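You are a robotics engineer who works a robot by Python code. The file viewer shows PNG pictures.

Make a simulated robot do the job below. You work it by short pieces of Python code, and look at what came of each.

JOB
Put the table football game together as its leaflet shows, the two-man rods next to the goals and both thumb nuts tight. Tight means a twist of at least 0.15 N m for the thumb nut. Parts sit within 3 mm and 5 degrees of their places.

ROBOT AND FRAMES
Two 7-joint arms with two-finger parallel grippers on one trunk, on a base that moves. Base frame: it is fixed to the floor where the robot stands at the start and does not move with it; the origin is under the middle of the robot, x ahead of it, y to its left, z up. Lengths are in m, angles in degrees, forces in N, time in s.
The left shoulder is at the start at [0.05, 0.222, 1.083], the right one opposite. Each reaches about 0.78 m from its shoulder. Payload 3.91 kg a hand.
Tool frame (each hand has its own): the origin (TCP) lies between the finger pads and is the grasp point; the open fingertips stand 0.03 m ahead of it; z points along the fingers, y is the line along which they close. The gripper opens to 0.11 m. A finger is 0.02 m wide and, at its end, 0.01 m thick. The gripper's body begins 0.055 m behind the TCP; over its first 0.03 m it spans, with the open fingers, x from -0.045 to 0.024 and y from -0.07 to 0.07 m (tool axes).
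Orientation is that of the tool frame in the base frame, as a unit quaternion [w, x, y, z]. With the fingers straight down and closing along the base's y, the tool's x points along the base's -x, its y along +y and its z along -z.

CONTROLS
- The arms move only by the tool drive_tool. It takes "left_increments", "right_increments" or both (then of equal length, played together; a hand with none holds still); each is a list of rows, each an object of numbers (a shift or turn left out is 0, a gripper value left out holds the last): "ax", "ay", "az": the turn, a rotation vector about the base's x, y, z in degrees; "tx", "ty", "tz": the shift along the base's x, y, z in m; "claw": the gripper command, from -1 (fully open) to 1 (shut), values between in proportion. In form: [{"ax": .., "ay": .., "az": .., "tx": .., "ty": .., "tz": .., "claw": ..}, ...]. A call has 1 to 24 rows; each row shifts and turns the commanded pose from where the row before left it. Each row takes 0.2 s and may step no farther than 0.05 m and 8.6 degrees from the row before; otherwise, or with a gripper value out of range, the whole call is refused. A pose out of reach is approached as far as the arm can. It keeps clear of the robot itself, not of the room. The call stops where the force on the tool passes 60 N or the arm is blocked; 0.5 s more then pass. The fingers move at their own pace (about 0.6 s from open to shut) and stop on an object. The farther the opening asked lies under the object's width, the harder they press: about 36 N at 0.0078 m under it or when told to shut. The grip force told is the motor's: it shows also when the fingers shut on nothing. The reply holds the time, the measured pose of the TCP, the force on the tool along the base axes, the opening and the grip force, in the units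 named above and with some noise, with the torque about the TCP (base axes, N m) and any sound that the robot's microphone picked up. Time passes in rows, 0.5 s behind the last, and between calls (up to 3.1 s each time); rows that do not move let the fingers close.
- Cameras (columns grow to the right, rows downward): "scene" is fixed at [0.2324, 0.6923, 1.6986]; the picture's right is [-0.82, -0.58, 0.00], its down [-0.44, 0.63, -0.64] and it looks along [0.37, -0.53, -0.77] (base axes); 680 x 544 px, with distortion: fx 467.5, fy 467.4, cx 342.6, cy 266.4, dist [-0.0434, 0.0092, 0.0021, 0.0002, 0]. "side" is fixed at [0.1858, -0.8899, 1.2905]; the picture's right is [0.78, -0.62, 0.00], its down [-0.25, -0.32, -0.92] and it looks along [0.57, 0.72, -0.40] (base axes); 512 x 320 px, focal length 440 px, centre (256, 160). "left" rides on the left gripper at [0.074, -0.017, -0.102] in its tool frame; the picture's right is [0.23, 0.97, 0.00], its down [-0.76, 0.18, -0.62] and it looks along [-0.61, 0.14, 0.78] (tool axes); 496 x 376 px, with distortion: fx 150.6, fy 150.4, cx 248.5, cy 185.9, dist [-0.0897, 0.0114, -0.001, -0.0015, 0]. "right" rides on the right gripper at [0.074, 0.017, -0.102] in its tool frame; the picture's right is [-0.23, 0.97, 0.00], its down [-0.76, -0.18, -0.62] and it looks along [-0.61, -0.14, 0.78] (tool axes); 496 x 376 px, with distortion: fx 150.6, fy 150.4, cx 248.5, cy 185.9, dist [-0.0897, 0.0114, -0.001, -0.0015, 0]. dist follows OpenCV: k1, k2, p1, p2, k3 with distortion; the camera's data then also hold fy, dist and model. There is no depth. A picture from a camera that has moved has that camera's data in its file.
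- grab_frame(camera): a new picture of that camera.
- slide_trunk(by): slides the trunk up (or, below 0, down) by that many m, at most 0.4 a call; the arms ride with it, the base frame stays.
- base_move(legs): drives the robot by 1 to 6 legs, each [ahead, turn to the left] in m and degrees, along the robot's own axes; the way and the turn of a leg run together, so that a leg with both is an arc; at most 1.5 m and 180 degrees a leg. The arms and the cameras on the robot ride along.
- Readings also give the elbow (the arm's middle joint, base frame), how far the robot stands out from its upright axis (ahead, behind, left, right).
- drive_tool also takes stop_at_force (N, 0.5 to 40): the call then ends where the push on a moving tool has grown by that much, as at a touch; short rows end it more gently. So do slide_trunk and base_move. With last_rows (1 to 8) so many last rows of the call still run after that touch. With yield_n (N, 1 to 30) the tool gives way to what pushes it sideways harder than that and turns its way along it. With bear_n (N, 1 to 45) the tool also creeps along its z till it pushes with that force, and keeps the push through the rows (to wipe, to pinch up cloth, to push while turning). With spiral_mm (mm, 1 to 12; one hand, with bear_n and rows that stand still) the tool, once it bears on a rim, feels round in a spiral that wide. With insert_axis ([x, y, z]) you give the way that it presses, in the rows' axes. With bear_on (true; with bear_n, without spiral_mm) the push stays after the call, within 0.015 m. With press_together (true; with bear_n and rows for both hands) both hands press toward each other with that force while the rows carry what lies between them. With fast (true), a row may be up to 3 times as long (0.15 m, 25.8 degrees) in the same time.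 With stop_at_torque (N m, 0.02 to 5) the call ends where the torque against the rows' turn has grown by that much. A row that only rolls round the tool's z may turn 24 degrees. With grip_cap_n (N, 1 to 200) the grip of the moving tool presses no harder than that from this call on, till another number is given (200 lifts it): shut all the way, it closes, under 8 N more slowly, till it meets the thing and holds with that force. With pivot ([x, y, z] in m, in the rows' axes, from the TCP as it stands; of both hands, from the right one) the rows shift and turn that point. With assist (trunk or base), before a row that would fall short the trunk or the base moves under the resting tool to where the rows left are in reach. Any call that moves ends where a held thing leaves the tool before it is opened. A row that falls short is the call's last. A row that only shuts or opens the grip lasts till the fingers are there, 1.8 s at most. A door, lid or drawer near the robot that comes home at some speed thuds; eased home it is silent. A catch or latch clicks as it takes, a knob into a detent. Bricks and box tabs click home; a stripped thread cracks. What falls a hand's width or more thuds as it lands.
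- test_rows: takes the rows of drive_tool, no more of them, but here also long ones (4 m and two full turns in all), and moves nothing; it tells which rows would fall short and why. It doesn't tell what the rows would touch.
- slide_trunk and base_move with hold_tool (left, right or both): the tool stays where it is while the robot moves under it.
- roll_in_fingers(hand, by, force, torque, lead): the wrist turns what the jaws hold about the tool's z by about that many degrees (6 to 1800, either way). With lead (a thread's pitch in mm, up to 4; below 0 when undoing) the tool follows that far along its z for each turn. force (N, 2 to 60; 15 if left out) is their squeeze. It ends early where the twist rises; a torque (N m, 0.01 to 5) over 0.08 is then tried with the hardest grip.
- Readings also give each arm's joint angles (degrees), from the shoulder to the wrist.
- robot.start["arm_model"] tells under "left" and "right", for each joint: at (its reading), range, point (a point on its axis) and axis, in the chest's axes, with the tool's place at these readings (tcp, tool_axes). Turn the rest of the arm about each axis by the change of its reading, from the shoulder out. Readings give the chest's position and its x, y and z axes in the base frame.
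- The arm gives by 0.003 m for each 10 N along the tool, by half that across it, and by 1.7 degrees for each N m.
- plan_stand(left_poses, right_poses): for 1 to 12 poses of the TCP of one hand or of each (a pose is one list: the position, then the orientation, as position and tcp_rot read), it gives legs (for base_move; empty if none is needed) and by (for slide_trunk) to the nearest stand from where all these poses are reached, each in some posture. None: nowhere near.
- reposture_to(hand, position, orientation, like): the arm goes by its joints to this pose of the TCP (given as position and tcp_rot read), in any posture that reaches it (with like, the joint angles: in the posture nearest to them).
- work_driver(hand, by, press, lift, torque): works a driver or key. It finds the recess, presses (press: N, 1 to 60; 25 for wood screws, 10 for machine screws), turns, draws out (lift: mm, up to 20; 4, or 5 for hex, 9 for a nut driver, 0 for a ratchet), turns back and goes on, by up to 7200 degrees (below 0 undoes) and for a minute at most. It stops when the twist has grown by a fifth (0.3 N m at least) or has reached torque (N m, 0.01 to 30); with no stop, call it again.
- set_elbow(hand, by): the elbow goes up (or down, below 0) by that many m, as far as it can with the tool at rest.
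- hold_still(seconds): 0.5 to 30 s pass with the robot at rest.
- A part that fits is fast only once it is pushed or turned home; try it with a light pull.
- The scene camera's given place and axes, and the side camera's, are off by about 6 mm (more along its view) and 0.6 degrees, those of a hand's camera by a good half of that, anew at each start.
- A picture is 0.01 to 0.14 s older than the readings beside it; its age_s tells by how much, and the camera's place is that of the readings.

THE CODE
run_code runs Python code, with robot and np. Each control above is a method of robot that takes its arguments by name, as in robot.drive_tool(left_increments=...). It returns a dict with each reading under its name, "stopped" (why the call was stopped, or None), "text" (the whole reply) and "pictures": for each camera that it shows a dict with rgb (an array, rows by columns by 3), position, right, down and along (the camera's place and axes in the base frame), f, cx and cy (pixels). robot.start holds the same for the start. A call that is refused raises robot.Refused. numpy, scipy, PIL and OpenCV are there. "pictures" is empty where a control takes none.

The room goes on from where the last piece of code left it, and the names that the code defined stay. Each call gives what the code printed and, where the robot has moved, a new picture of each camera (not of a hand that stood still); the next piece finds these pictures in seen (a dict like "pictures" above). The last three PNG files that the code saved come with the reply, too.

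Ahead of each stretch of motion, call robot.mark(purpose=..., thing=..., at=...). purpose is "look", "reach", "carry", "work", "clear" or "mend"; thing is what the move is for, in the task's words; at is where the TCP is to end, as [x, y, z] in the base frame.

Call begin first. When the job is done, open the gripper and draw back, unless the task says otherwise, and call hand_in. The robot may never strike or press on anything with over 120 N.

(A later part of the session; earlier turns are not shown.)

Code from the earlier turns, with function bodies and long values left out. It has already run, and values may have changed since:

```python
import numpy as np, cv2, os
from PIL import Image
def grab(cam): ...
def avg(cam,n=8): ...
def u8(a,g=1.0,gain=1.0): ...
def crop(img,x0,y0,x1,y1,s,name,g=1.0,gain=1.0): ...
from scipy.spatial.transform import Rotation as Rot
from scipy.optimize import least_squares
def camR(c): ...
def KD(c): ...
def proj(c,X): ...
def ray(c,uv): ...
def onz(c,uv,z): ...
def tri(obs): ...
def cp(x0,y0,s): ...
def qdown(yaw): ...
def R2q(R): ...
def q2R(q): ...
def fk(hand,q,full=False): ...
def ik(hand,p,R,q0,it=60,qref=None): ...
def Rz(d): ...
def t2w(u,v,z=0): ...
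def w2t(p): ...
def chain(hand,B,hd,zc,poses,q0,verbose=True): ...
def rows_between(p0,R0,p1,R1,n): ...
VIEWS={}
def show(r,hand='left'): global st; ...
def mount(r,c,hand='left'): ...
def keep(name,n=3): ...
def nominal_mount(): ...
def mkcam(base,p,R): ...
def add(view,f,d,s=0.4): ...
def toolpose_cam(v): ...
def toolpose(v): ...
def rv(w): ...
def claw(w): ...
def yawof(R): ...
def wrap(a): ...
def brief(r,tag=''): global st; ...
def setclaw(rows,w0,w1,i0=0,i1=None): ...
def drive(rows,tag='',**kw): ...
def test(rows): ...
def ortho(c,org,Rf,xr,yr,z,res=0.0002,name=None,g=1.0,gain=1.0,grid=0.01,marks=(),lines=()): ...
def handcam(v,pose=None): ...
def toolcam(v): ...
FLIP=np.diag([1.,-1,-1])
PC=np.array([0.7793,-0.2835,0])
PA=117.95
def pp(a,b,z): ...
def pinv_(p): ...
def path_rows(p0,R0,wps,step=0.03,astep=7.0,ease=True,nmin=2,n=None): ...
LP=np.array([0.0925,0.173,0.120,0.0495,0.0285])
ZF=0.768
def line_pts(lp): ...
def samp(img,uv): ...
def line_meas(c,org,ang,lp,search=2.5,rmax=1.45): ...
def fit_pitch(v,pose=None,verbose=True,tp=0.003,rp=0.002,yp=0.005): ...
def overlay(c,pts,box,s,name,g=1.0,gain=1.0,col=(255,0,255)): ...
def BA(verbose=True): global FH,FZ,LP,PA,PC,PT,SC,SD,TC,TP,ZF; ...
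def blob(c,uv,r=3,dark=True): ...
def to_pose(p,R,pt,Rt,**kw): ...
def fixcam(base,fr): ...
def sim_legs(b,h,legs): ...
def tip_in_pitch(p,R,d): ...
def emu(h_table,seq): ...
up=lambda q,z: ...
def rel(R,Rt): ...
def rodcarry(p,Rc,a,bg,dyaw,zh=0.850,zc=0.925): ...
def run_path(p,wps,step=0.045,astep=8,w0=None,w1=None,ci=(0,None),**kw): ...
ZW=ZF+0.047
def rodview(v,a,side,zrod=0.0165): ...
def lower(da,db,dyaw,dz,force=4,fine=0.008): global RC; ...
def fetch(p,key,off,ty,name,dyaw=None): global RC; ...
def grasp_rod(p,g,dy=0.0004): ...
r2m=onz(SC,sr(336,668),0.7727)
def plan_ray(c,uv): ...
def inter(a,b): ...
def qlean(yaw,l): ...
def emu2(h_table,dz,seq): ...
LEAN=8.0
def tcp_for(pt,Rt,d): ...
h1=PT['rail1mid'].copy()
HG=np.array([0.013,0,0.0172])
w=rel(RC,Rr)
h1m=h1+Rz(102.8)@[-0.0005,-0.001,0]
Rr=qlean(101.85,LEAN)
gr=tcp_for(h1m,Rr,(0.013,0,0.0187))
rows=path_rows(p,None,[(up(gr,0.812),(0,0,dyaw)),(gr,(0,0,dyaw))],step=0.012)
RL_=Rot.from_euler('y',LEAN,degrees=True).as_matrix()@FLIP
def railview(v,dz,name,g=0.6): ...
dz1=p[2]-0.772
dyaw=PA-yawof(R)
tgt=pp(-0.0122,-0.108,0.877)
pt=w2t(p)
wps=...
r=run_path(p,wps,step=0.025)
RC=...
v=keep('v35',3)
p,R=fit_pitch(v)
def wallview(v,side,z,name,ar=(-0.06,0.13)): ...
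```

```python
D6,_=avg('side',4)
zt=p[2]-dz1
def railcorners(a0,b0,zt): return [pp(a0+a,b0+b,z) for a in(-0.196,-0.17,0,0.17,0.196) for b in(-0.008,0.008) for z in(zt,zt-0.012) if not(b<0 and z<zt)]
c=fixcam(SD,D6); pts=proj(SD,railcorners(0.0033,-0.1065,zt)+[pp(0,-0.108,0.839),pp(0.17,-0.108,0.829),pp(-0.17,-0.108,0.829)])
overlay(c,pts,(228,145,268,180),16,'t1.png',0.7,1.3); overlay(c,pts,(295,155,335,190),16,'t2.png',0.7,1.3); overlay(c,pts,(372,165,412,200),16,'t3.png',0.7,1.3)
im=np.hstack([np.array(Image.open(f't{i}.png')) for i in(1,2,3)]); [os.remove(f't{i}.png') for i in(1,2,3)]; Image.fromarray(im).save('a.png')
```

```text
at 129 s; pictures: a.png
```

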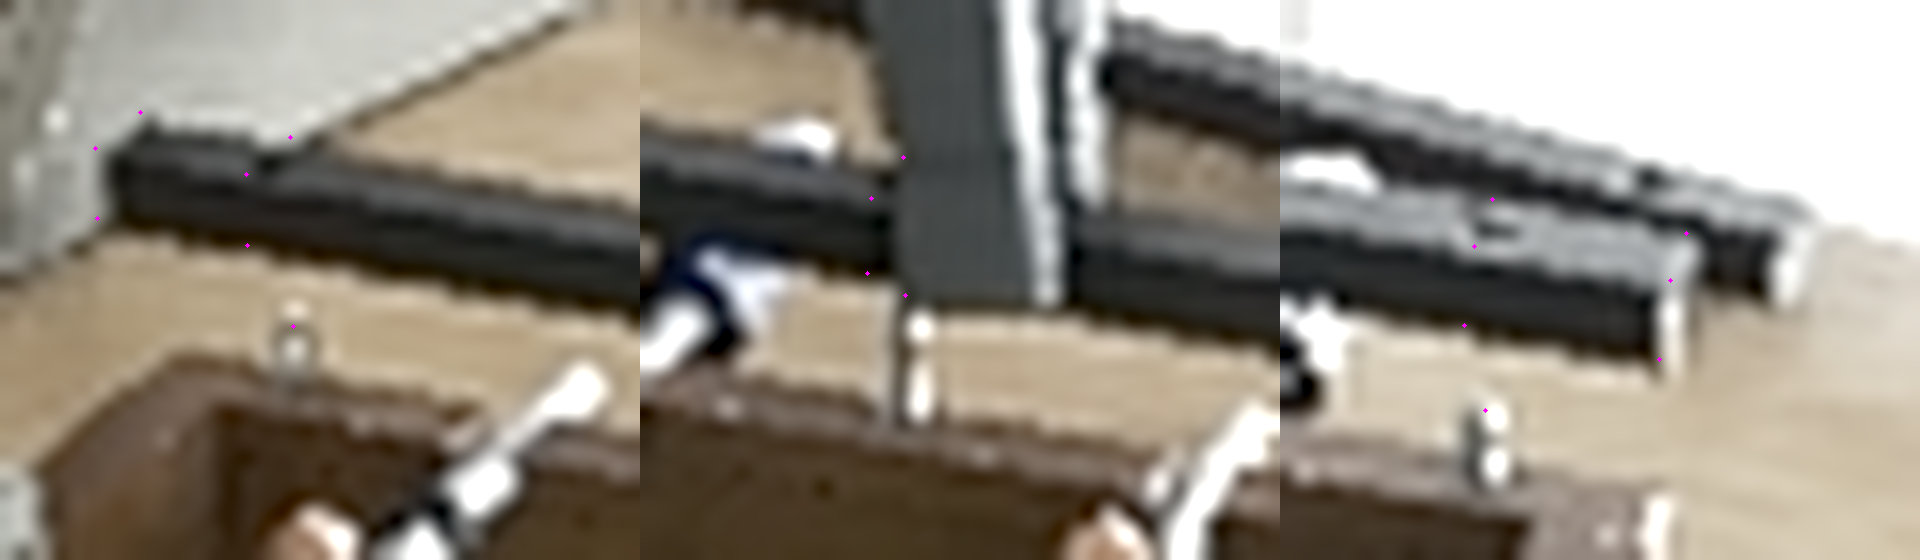

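```python
d=Rz(PA)@[-0.0028,-0.0015,0]
rows=[dict(tx=d[0]*0.6,ty=d[1]*0.6,tz=-0.001),dict(tx=d[0]*0.4,ty=d[1]*0.4,tz=-0.001),dict(tz=-0.0015)]+[dict(tz=-0.002)]*5+[dict(tz=-0.003)]*4+[dict(tz=-0.002)]*4
r=drive(rows,stop_at_force=5)
v=keep('v36',3); p,R=fit_pitch(v); print('rail bottom',p[2]-dz1-0.012)
wallview(v,-1,p[2]-dz1,'b.png')
```

```text
t 131.1 stopped stopped in row 9 (left hand): the force on the tool changed by as much as was asked; the commanded pose now lies on the row's line, as far along as the tool got p [0.8801, -0.2442, 0.8662] yaw 117.56 z [ 0.0641 -0.1252] F [-2.3, -1.5, 0.7] M [-0.05, 0.08, 0.05] w 0.0149 gf 35.7 q [80.1, 82.8, -69.3, 110.8, 90.7, -92.9, 16.0] base [0.3265, -0.194, -50.3] chest z 1.0031
   >> stops so far: 1
   >> stopped in row 9 (left hand): the force on the tool changed by as much as was asked; the commanded pose now lies on the row's line, as far along as the tool got
fit n 154 rms 0.11 corr [-2.2   1.47  0.12  0.8  -2.94  4.24] sd [0.15 0.13 0.27 1.07 1.23 0.62] | tool in pitch [ -12.23 -109.17  866.48] yaw rel 0.07 tilt(pitch ax) deg [-8.03 -0.12]
rail bottom 0.8348764422551359
at 131 s; pictures: scene, left, side, b.png
```

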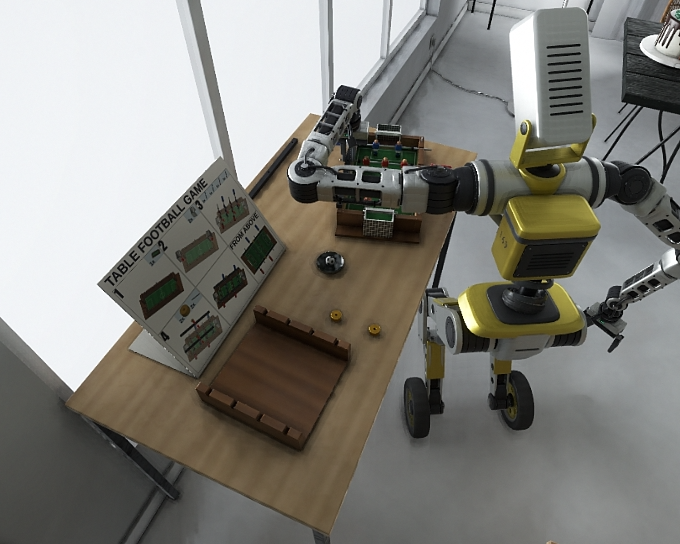

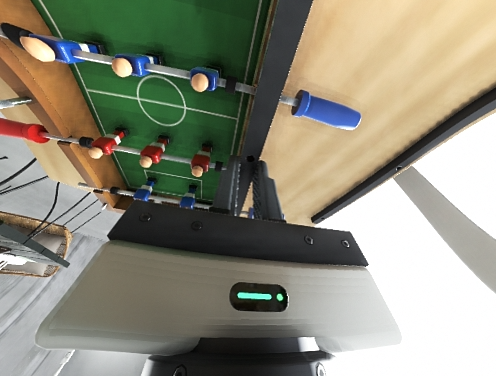

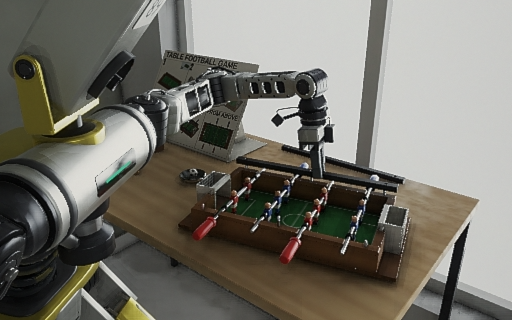

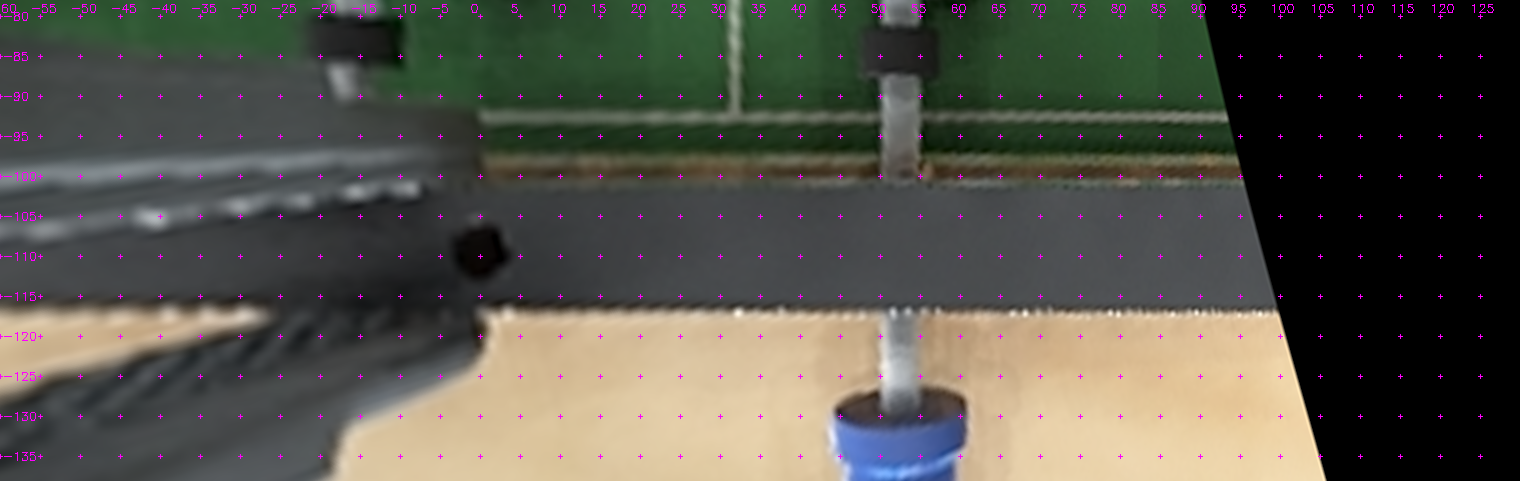

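```python
d=Rz(PA)@[0,0.0011,0]
rows=[dict(tx=d[0],ty=d[1],tz=-0.001)]+[dict(tz=-0.0025)]*6+[dict(tz=-0.002)]*4
r=drive(rows,stop_at_force=8)
v=keep('v37',3); p,R=fit_pitch(v); print('rail bottom',p[2]-dz1-0.012)
wallview(v,-1,p[2]-dz1,'b.png')
def side3(boxes,name,pts=(),s=16):
    D,_=avg('side',3); c=fixcam(SD,D); ims=[]
    for bx in boxes:
        overlay(c,proj(SD,pts) if len(pts) else [],bx,s,'t.png',0.7,1.3); ims.append(np.array(Image.open('t.png')))
    os.remove('t.png'); Image.fromarray(np.hstack(ims)).save(name)
side3([(228,150,268,185),(295,160,335,195),(368,172,408,207)],'a.png')
```

```text
t 132.4 stopped stopped in row 4 (left hand): the force on the tool changed by as much as was asked; the commanded pose now lies on the row's line, as far along as the tool got p [0.8801, -0.2444, 0.8662] yaw 117.55 z [ 0.0662 -0.1218] F [-0.1, -1.1, 0.6] M [-0.02, 0.0, -0.02] w 0.0149 gf 35.8 q [79.9, 82.7, -69.1, 110.9, 90.5, -93.0, 16.1] base [0.3265, -0.194, -50.3] chest z 1.0031
   >> stops so far: 1
   >> stopped in row 4 (left hand): the force on the tool changed by as much as was asked; the commanded pose now lies on the row's line, as far along as the tool got
fit n 154 rms 0.12 corr [-1.63  2.13  0.44 -0.42 -2.38  3.11] sd [0.14 0.13 0.27 1.06 1.2  0.62] | tool in pitch [ -12.39 -109.09  866.56] yaw rel 0.06 tilt(pitch ax) deg [-8.02 -0.17]
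rail bottom 0.8349519866542152
at 132 s; pictures: scene, side, b.png, a.png
```

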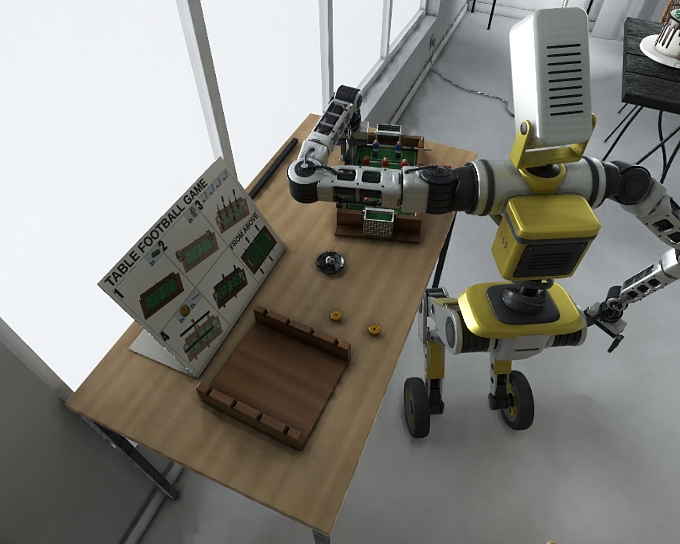

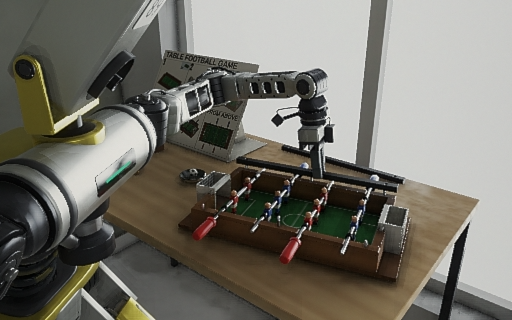

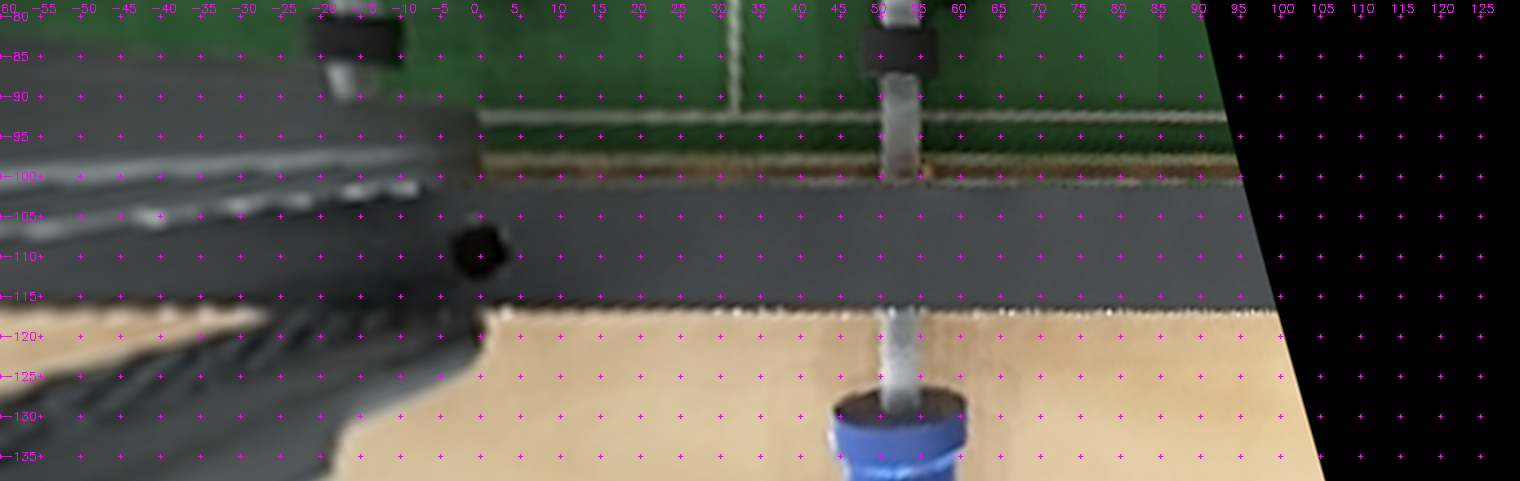

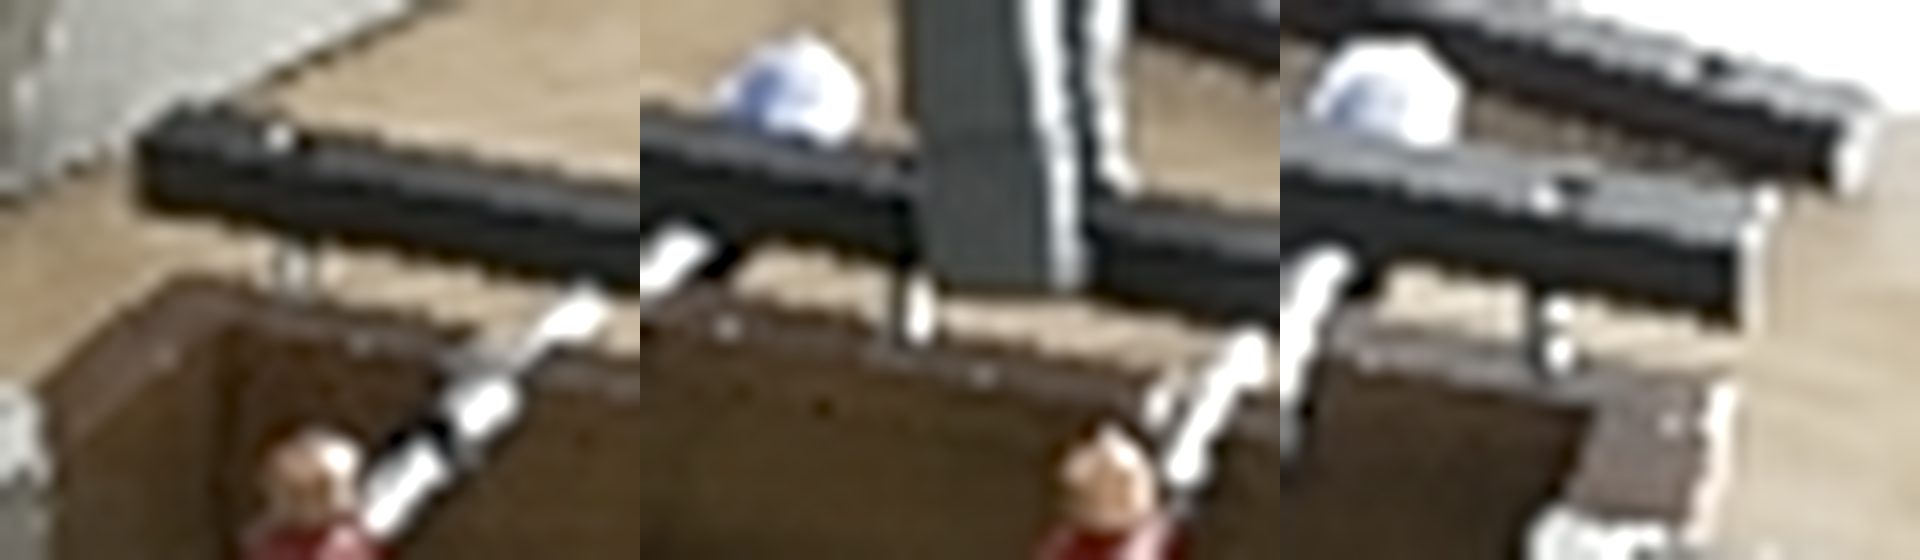

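```python
robot.mark(purpose='work',thing='first rail (feel it onto stud and pins)',at=list(pp(-0.0122,-0.108,0.849)))
d=Rz(PA)@[0,0.0010,0]
r=drive([dict(tx=d[0],ty=d[1],tz=0.0003)])
r=drive([dict(tz=0.0)]*6,bear_n=9,spiral_mm=2,insert_axis=[0,0,-1])
v=keep('v38',3); p,R=fit_pitch(v); print('rail bottom',p[2]-dz1-0.012)
wallview(v,-1,p[2]-dz1,'b.png')
side3([(228,155,268,190),(295,165,335,200),(368,177,408,212)],'a.png')
```

```text
t 132.8 stopped None p [0.8785, -0.2456, 0.8655] yaw 117.55 z [ 0.0662 -0.1218] F [-0.7, -0.7, -1.6] M [-0.03, -0.01, -0.02] w 0.0149 gf 35.9 q [79.9, 82.6, -69.1, 111.2, 90.5, -93.0, 16.6] base [0.3265, -0.194, -50.3] chest z 1.0032
   >> stops so far: 1
 t 150.6 stopped None p [0.879, -0.2436, 0.852] yaw 119.40 z [ 0.0733 -0.1237] F [1.9, 2.1, 6.3] M [-0.03, -0.17, -0.7] w 0.0154 gf 35.7 q [75.1, 83.2, -66.8, 112.1, 88.8, -90.6, 18.4] base [0.3265, -0.194, -50.3] chest z 1.0032
   >> the left tool went since the first touch: [0.0001, 0.0006, -0.0003]
   >> stops so far: 1
fit n 143 rms 0.12 corr [-2.5   1.28  0.61 -0.55 -6.61  2.28] sd [0.14 0.12 0.27 1.01 1.21 0.59] | tool in pitch [ -11.38 -107.5   852.25] yaw rel 1.75 tilt(pitch ax) deg [-8.37 -0.76]
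rail bottom 0.8206437393507358
at 151 s; pictures: scene, left, side, b.png, a.png
```

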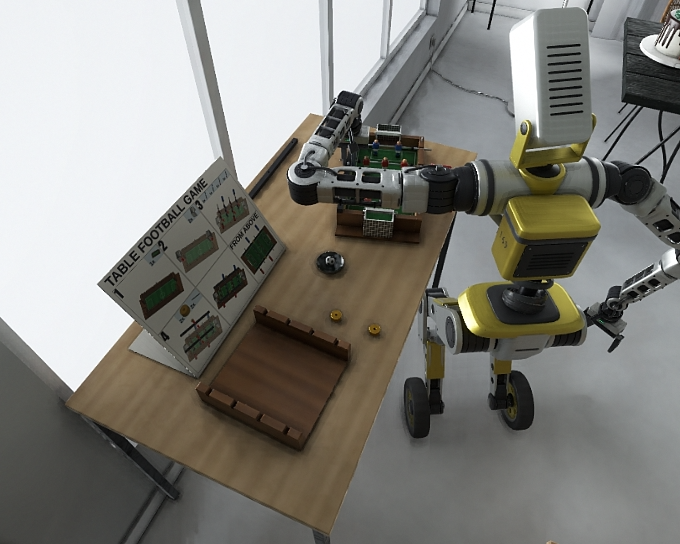

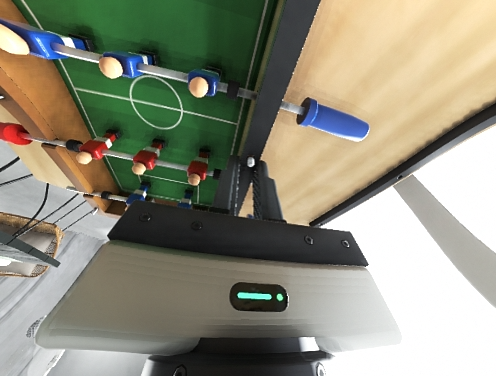

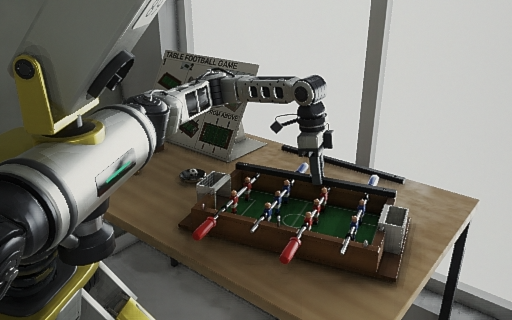

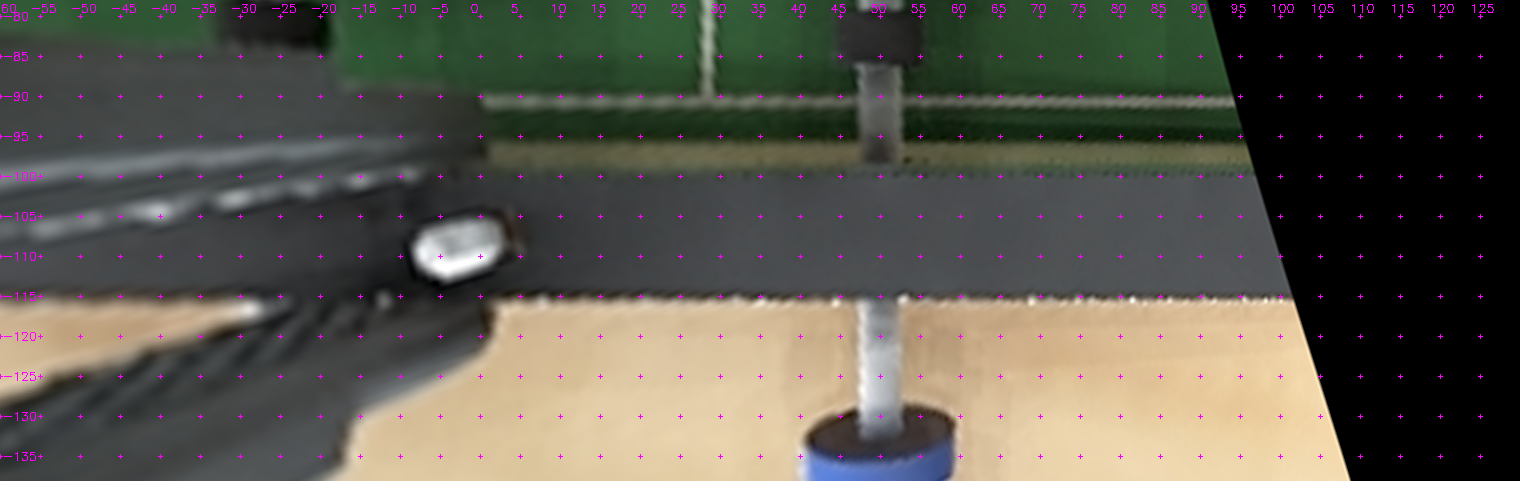

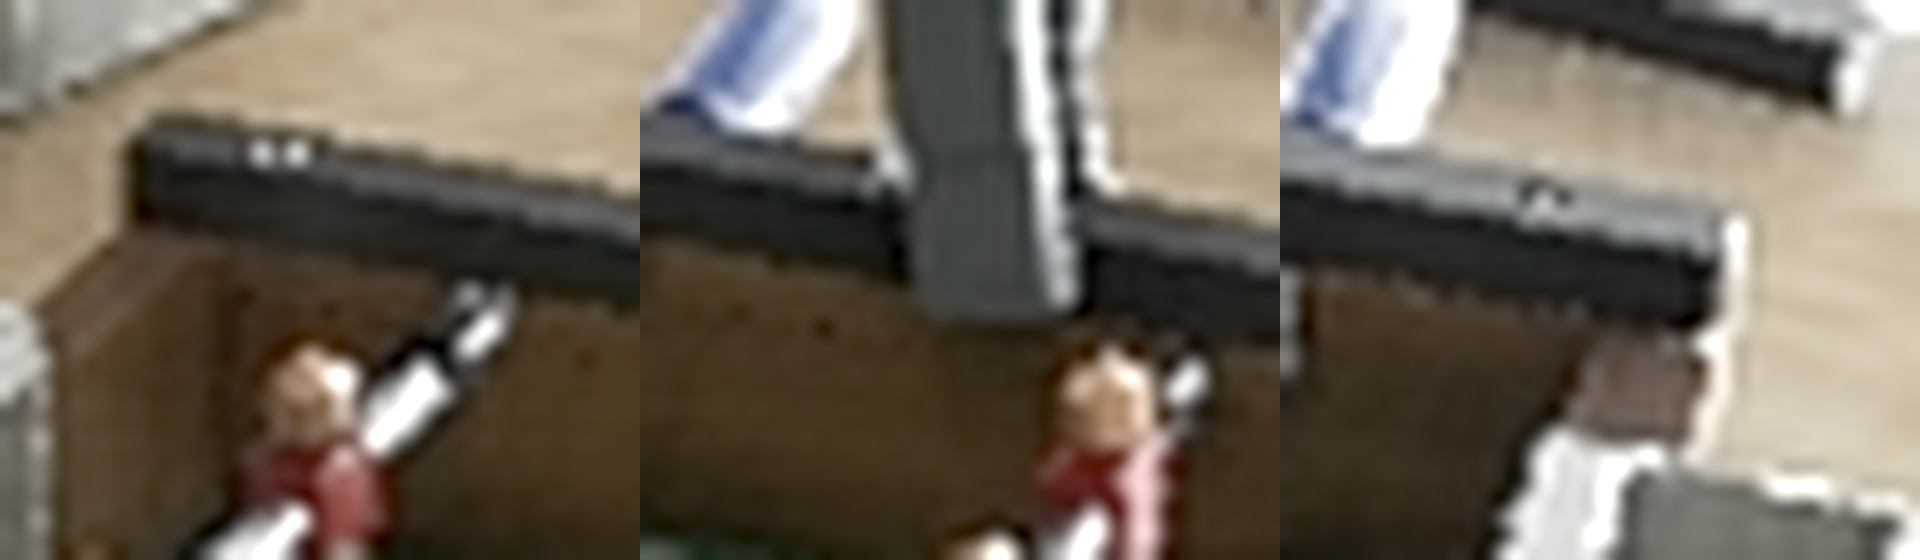

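```python
robot.mark(purpose='clear',thing='first rail',at=[p[0],p[1],0.885])
r=drive([dict(claw=claw(0.03))])
v=keep('v39',3); p,R=fit_pitch(v)
wallview(v,-1,ZW+0.012,'b.png')
side3([(228,155,268,190),(295,165,335,200),(368,177,408,212)],'a.png',railcorners(0,-0.108,ZW+0.012))
def pitch_from_fixed(cams=('scene','side')):
    out=[]
    ms=[]
    for nm in cams:
        fr,_=avg(nm,2); c=fixcam(SC if nm=='scene' else SD,fr); ms.append((c,line_meas(c,np.array([PC[0],PC[1],ZF]),PA,LP,1.8)))
    P_,_=line_pts(LP)
    f=lambda x:np.concatenate([((proj(c,P_[i]@Rz(PA+np.degrees(x[2])).T+[PC[0]+x[0],PC[1]+x[1],ZF])-UV)*n).sum(1)/0.2 for c,(i,UV,n) in ms if len(i)])
    s=least_squares(f,np.zeros(3),loss='cauchy',x_scale=1e-3); print('pitch moved mm',np.round(s.x[:2]*1000,2),'deg %.2f'%np.degrees(s.x[2]),[len(m[1][0]) for m in ms]); return s.x
pitch_from_fixed()
```

```text
t 151.3 stopped None p [0.879, -0.2436, 0.852] yaw 119.65 z [ 0.0753 -0.1245] F [1.2, -0.6, 0.9] M [0.03, 0.0, -0.01] w 0.0305 gf 0.0 q [75.1, 83.2, -66.8, 112.1, 88.8, -90.7, 18.5] base [0.3265, -0.1941, -50.3] chest z 1.0032
   >> stops so far: 1
fit n 140 rms 0.10 corr [-2.47  1.27  0.66 -0.39 -4.2   0.08] sd [0.14 0.12 0.28 1.01 1.31 0.59] | tool in pitch [ -11.41 -107.55  852.35] yaw rel 1.79 tilt(pitch ax) deg [-8.33 -0.67]
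pitch moved mm [ 0.16 -0.31] deg 0.04 [39, 73]
at 151 s; pictures: scene, left, side, b.png, a.png
```

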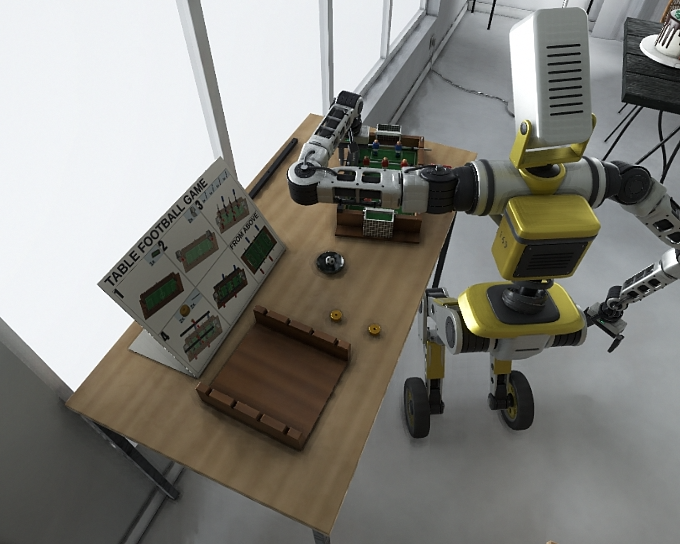

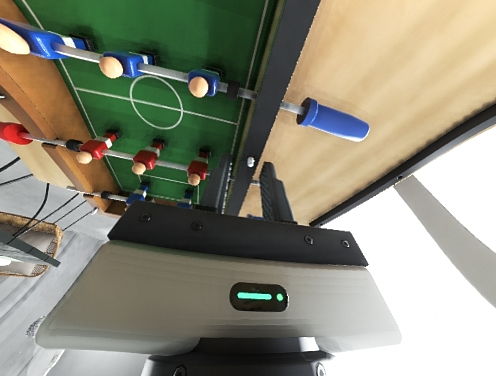

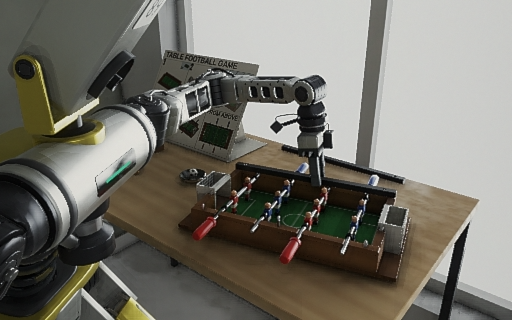

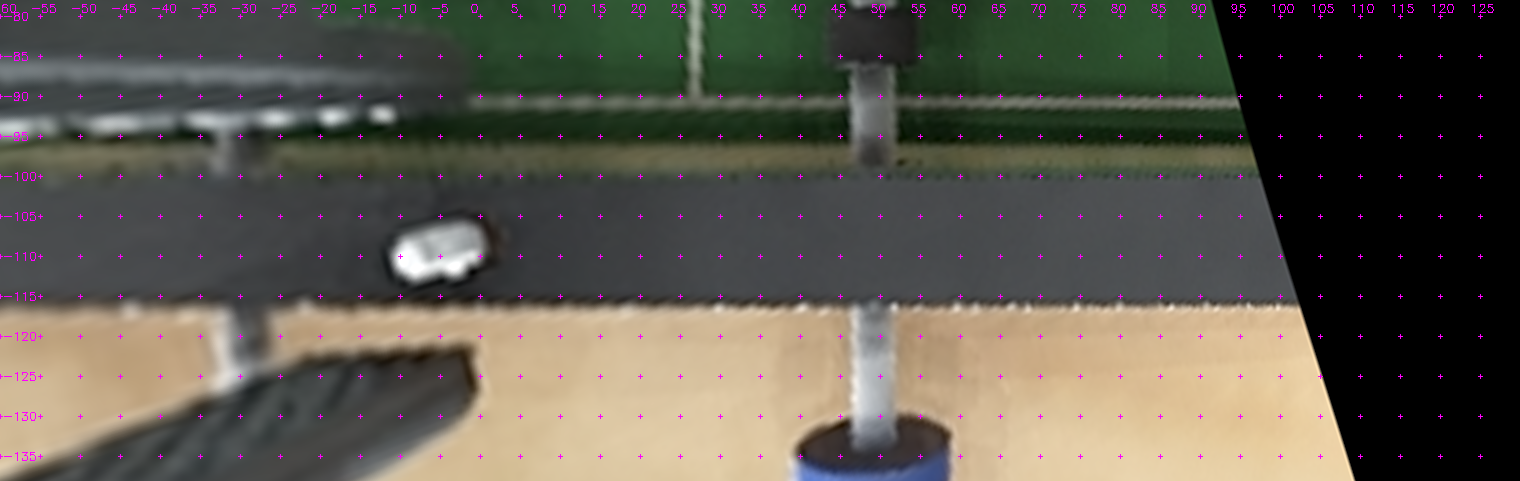

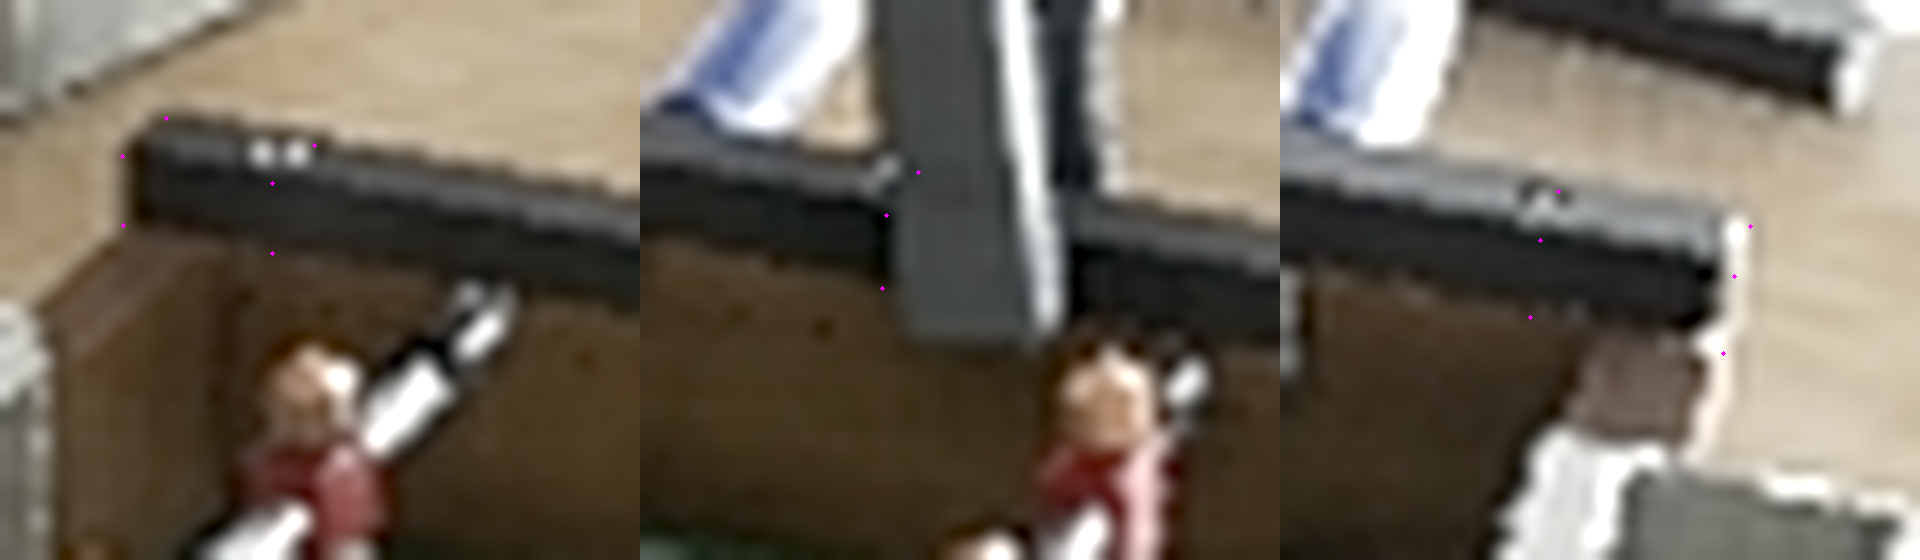

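```python
ZW=0.8183
p,R=VIEWS['v39']['pose']; R_=toolpose(VIEWS['v39'])[1]
h2=r2m.copy(); h2[2]=0.772
Rr=qlean(102.8,LEAN); gr=tcp_for(h2,Rr,(0.013,0,0.0187)); gt=w2t(gr); w=rel(R_,Rr); pt=w2t(p)
robot.mark(purpose='reach',thing='second rail',at=[gr[0],gr[1],0.792])
r=run_path(p,[(p+[0,0,0.028],(0,0,0)),(t2w(pt[0]+0.06,pt[1]+0.02,0.893),w*0.4),(t2w(gt[0]-0.09,gt[1]-0.005,0.868),w),(t2w(gt[0]-0.045,gt[1],0.845),w)],step=0.03)
if r:
    RC=Rr
    rows=[dict(zip(('tx','ty','tz'),t2w(0.045,0,-0.01)/9))]*9
    if test(rows): r=drive(rows,stop_at_force=6)
v=keep('v40',2); p,R=toolpose(v); print(p,w2t(p),yawof(R),R[:,2])
ortho(handcam(v),[h2[0],h2[1],0],Rz(102.8),(-0.12,0.13),(-0.04,0.04),0.772,0.00017,'b.png',0.7,grid=0.01);
```

```text
rows 11
test: every row is in reach
 t 153.9 stopped None p [1.0584, -0.1443, 0.8403] yaw 103.55 z [ 0.0215 -0.1338] F [0.7, 0.7, -0.6] M [0.01, 0.0, 0.02] w 0.0305 gf 0.1 q [74.3, 76.3, -62.6, 61.3, 86.5, -93.4, -41.9] base [0.3265, -0.194, -50.3] chest z 1.0032
   >> stops so far: 1
test: every row is in reach
 t 156.1 stopped None p [1.1038, -0.1327, 0.8311] yaw 103.63 z [ 0.0248 -0.1363] F [0.1, -0.6, 0.1] M [0.01, -0.02, -0.02] w 0.0305 gf 0.1 q [79.6, 66.1, -62.6, 37.8, 80.0, -93.5, -55.7] base [0.3265, -0.194, -50.3] chest z 1.0032
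   >> stops so far: 1
[ 1.1029 -0.1332  0.8304] [ 1.0494 -0.3645  0.8304] 103.59725192182893 [ 0.0238 -0.135  -0.9906]
at 156 s; pictures: scene, left, side, b.png
```

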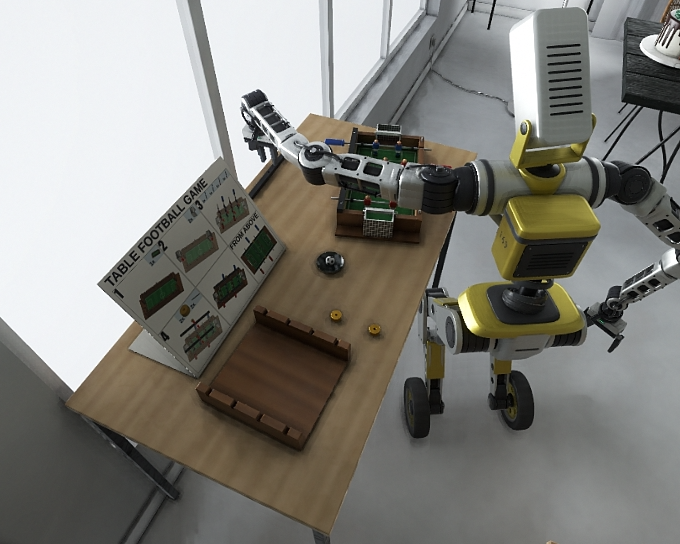

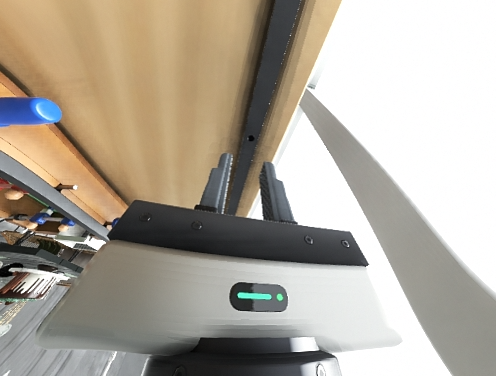

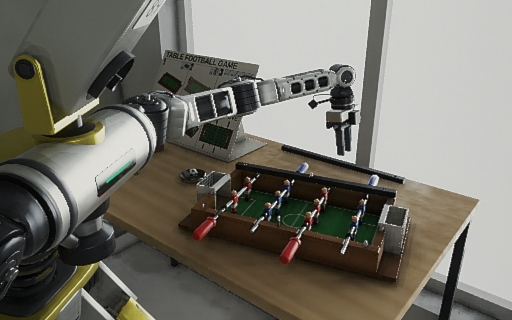

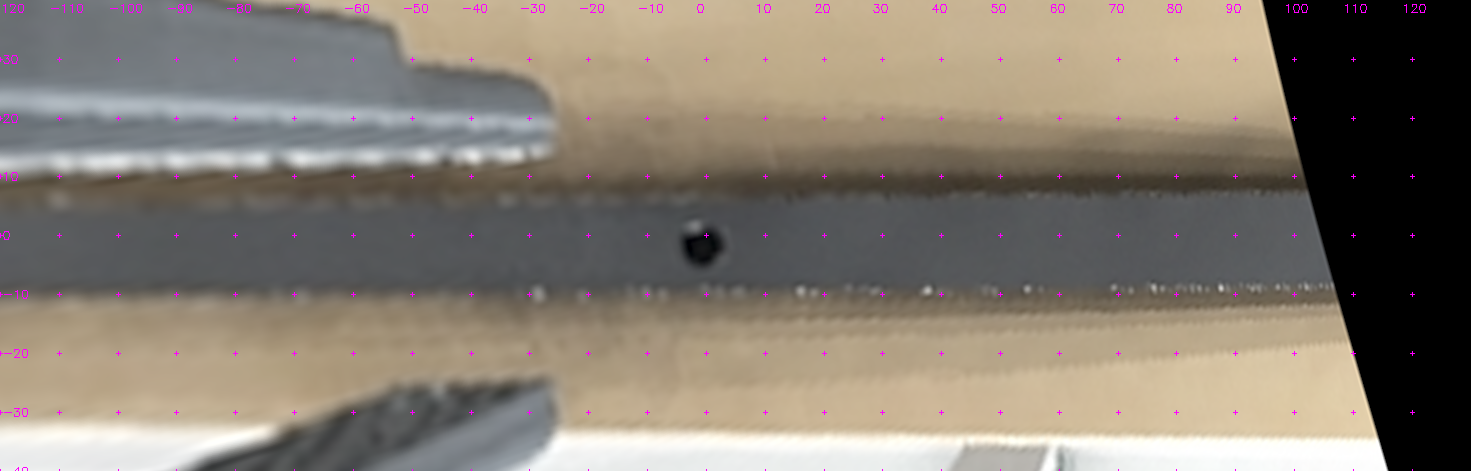

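```python
h2m=h2+Rz(102.8)@[-0.0007,-0.0017,0]
Rr=qlean(103.25,LEAN); gr=tcp_for(h2m,Rr,(0.013,0,0.0187)); dyaw=103.25-yawof(R)
rows=path_rows(p,None,[(up(gr,0.812),(0,0,dyaw)),(gr,(0,0,dyaw))],step=0.012); RC=Rz(dyaw)@RC
r=drive(rows,stop_at_force=5)
assert not r['stopped']
r=drive([dict(claw=1.0)],grip_cap_n=34)
v=keep('v41',2); p,R=toolpose(v); dz2=p[2]-0.772; print(p,yawof(R),R[:,2],dz2)
railview(v,dz2,'a.png')
assert 0.013<r['left_gripper_width']<0.017
dyaw=PA-yawof(R); tgt=pp(-0.0122,0.108,0.878); pt=w2t(p); tt=w2t(tgt)
robot.mark(purpose='carry',thing='second rail',at=list(pp(-0.0122,0.108,0.850)))
wps=[(t2w(pt[0]-0.005,pt[1]-0.003,0.825),(0,0,0)),(t2w(pt[0]-0.06,pt[1]-0.03,0.885),(0,0,dyaw*0.1)),(t2w(0.8,-0.46,0.902),(0,0,dyaw*0.6)),(t2w(tt[0]+0.035,tt[1],0.895),(0,0,dyaw*0.97)),(tgt,(0,0,dyaw))]
r=run_path(p,wps,step=0.033)
if r:
    RC=Rz(dyaw)@RC
    v=keep('v42',3); p,R=fit_pitch(v)
    wallview(v,1,p[2]-dz2,'b.png')
```

```text
t 158.1 stopped None p [1.1024, -0.1331, 0.7931] yaw 103.21 z [ 0.024  -0.1335] F [-0.1, 0.3, 0.7] M [-0.02, 0.0, 0.01] w 0.0305 gf 0.1 q [75.0, 66.3, -65.8, 37.7, 84.8, -87.6, -56.4] base [0.3265, -0.194, -50.3] chest z 1.0042
   >> stops so far: 1
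 t 158.7 stopped None p [1.1025, -0.133, 0.7932] yaw 103.21 z [ 0.024  -0.1335] F [0.2, 0.6, 0.6] M [0.0, -0.02, 0.0] w 0.0149 gf 36.1 q [75.0, 66.3, -65.8, 37.7, 84.8, -87.6, -56.4] base [0.3265, -0.194, -50.3] chest z 1.0042
   >> stops so far: 1
[ 1.1025 -0.1326  0.793 ] 103.16327519246515 [ 0.0239 -0.1329 -0.9908] 0.020981294242036874
rows 18
test: every row is in reach
 t 162.6 stopped None p [0.6855, -0.3446, 0.8798] yaw 117.59 z [ 0.0586 -0.1265] F [-0.2, -0.2, -1.3] M [-0.04, 0.0, 0.04] w 0.0149 gf 36.3 q [83.3, 54.2, -67.2, 131.1, 91.3, -101.8, 63.6] base [0.3265, -0.194, -50.3] chest z 1.0019
   >> stops so far: 1
fit n 122 rms 0.10 corr [-0.59  1.44 -0.56 -1.05 -3.39  0.38] sd [0.23 0.23 0.42 1.13 1.73 1.12] | tool in pitch [-10.39 108.3  878.57] yaw rel -0.14 tilt(pitch ax) deg [-8.09  0.33]
at 163 s; pictures: scene, left, side, a.png, b.png
```

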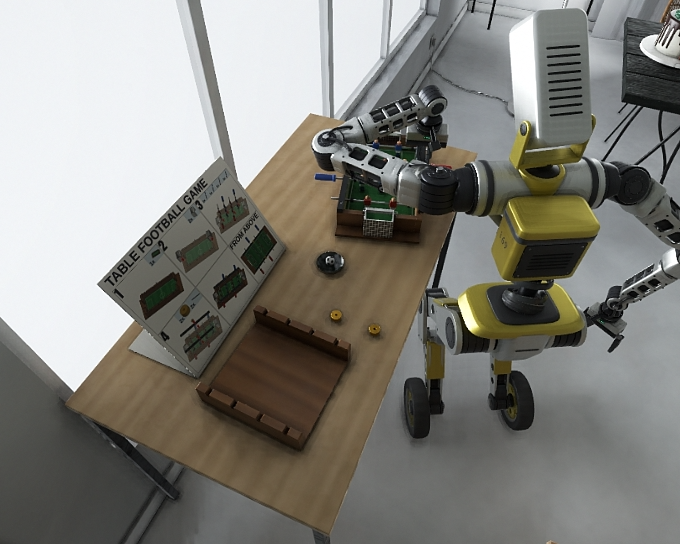

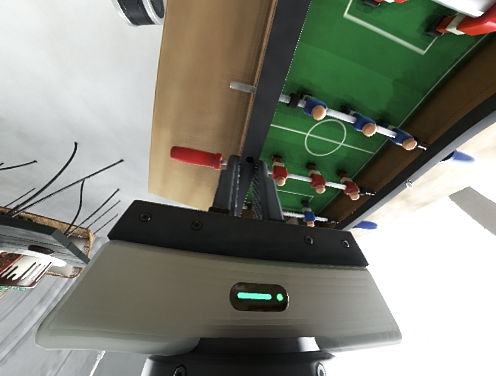

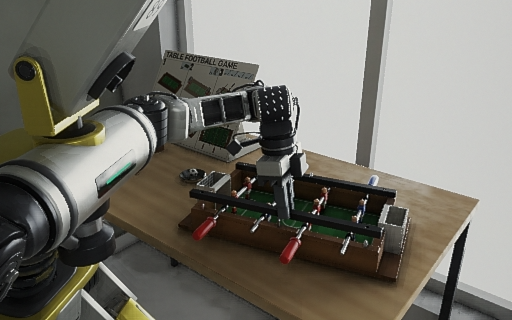

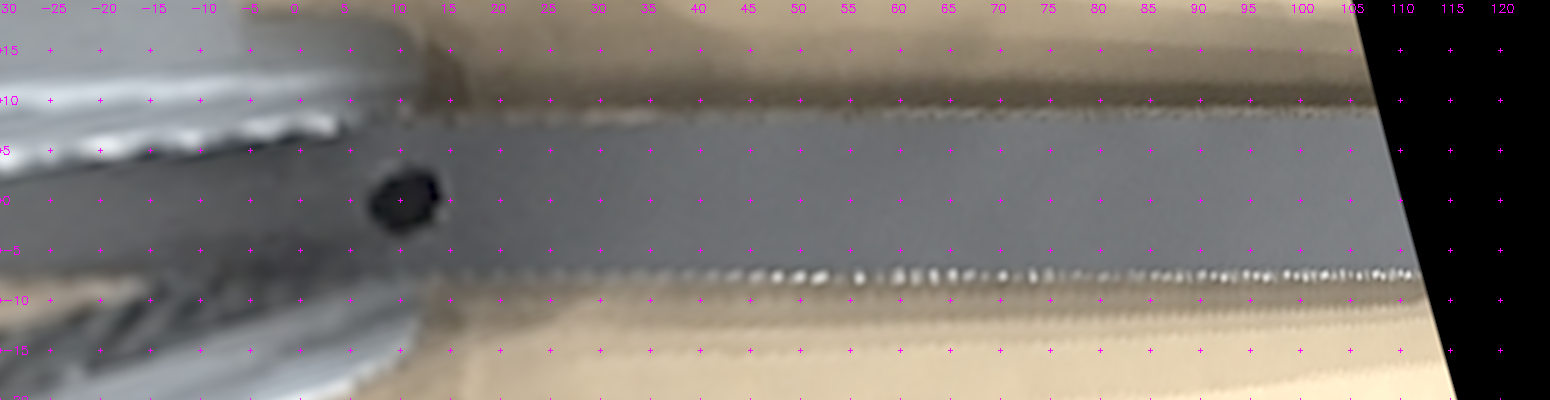

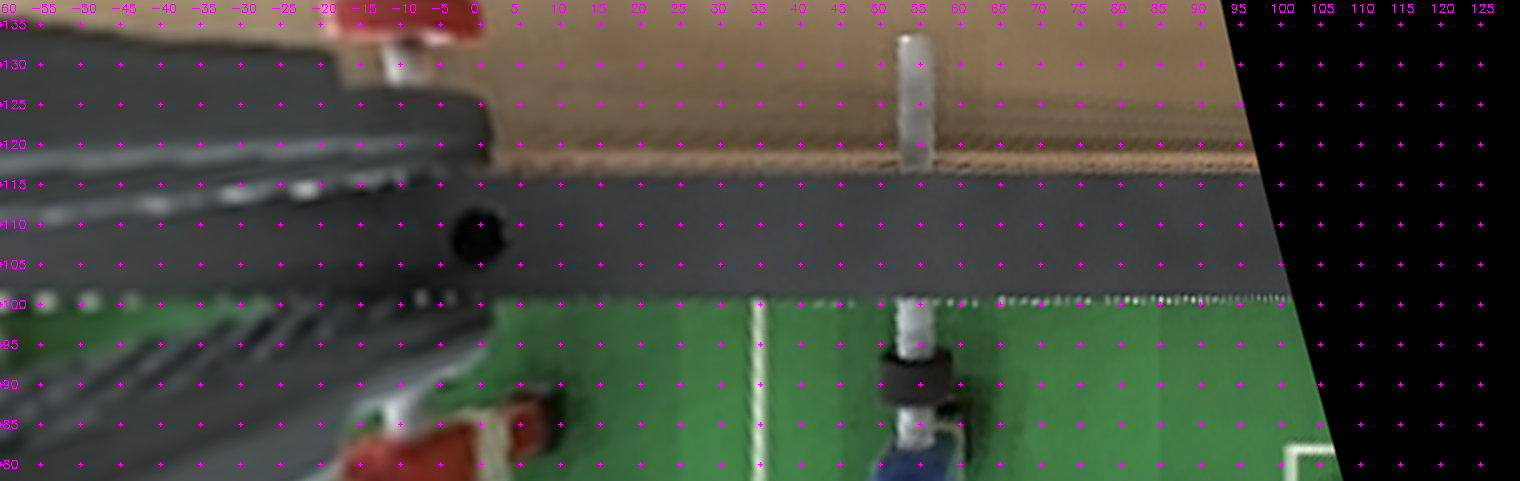

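```python
d=Rz(PA)@[0.0006,-0.0003,0]
rows=[dict(tx=d[0],ty=d[1],tz=-0.002,az=-0.12)]+[dict(tz=-0.002)]*4+[dict(tz=-0.003)]*5+[dict(tz=-0.002)]*5
r=drive(rows,stop_at_force=9)
v=keep('v43',3); p,R=fit_pitch(v); print('rail bottom',p[2]-dz2-0.012)
wallview(v,1,p[2]-dz2-0.0012,'b.png')
side3([(180,183,220,218),(262,205,302,240),(350,218,390,253)],'a.png',railcorners(0,0.108,ZW+0.012))
```

```text
t 164.8 stopped stopped in row 9 (left hand): the force on the tool changed by as much as was asked; the commanded pose now lies on the row's line, as far along as the tool got p [0.6855, -0.3427, 0.8668] yaw 117.59 z [ 0.0576 -0.1282] F [1.0, 0.3, -1.0] M [0.02, 0.0, 0.01] w 0.0149 gf 35.8 q [81.5, 54.6, -68.1, 131.8, 89.2, -100.6, 63.5] base [0.3265, -0.194, -50.3] chest z 1.0018
   >> stops so far: 1
   >> stopped in row 9 (left hand): the force on the tool changed by as much as was asked; the commanded pose now lies on the row's line, as far along as the tool got
fit n 113 rms 0.07 corr [-1.76  0.86 -0.58 -1.25 -3.85  0.98] sd [0.25 0.22 0.41 1.12 1.62 1.07] | tool in pitch [ -9.43 109.01 865.97] yaw rel -0.22 tilt(pitch ax) deg [-8.1   0.34]
rail bottom 0.8329891184873158
at 165 s; pictures: scene, left, side, b.png, a.png
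```

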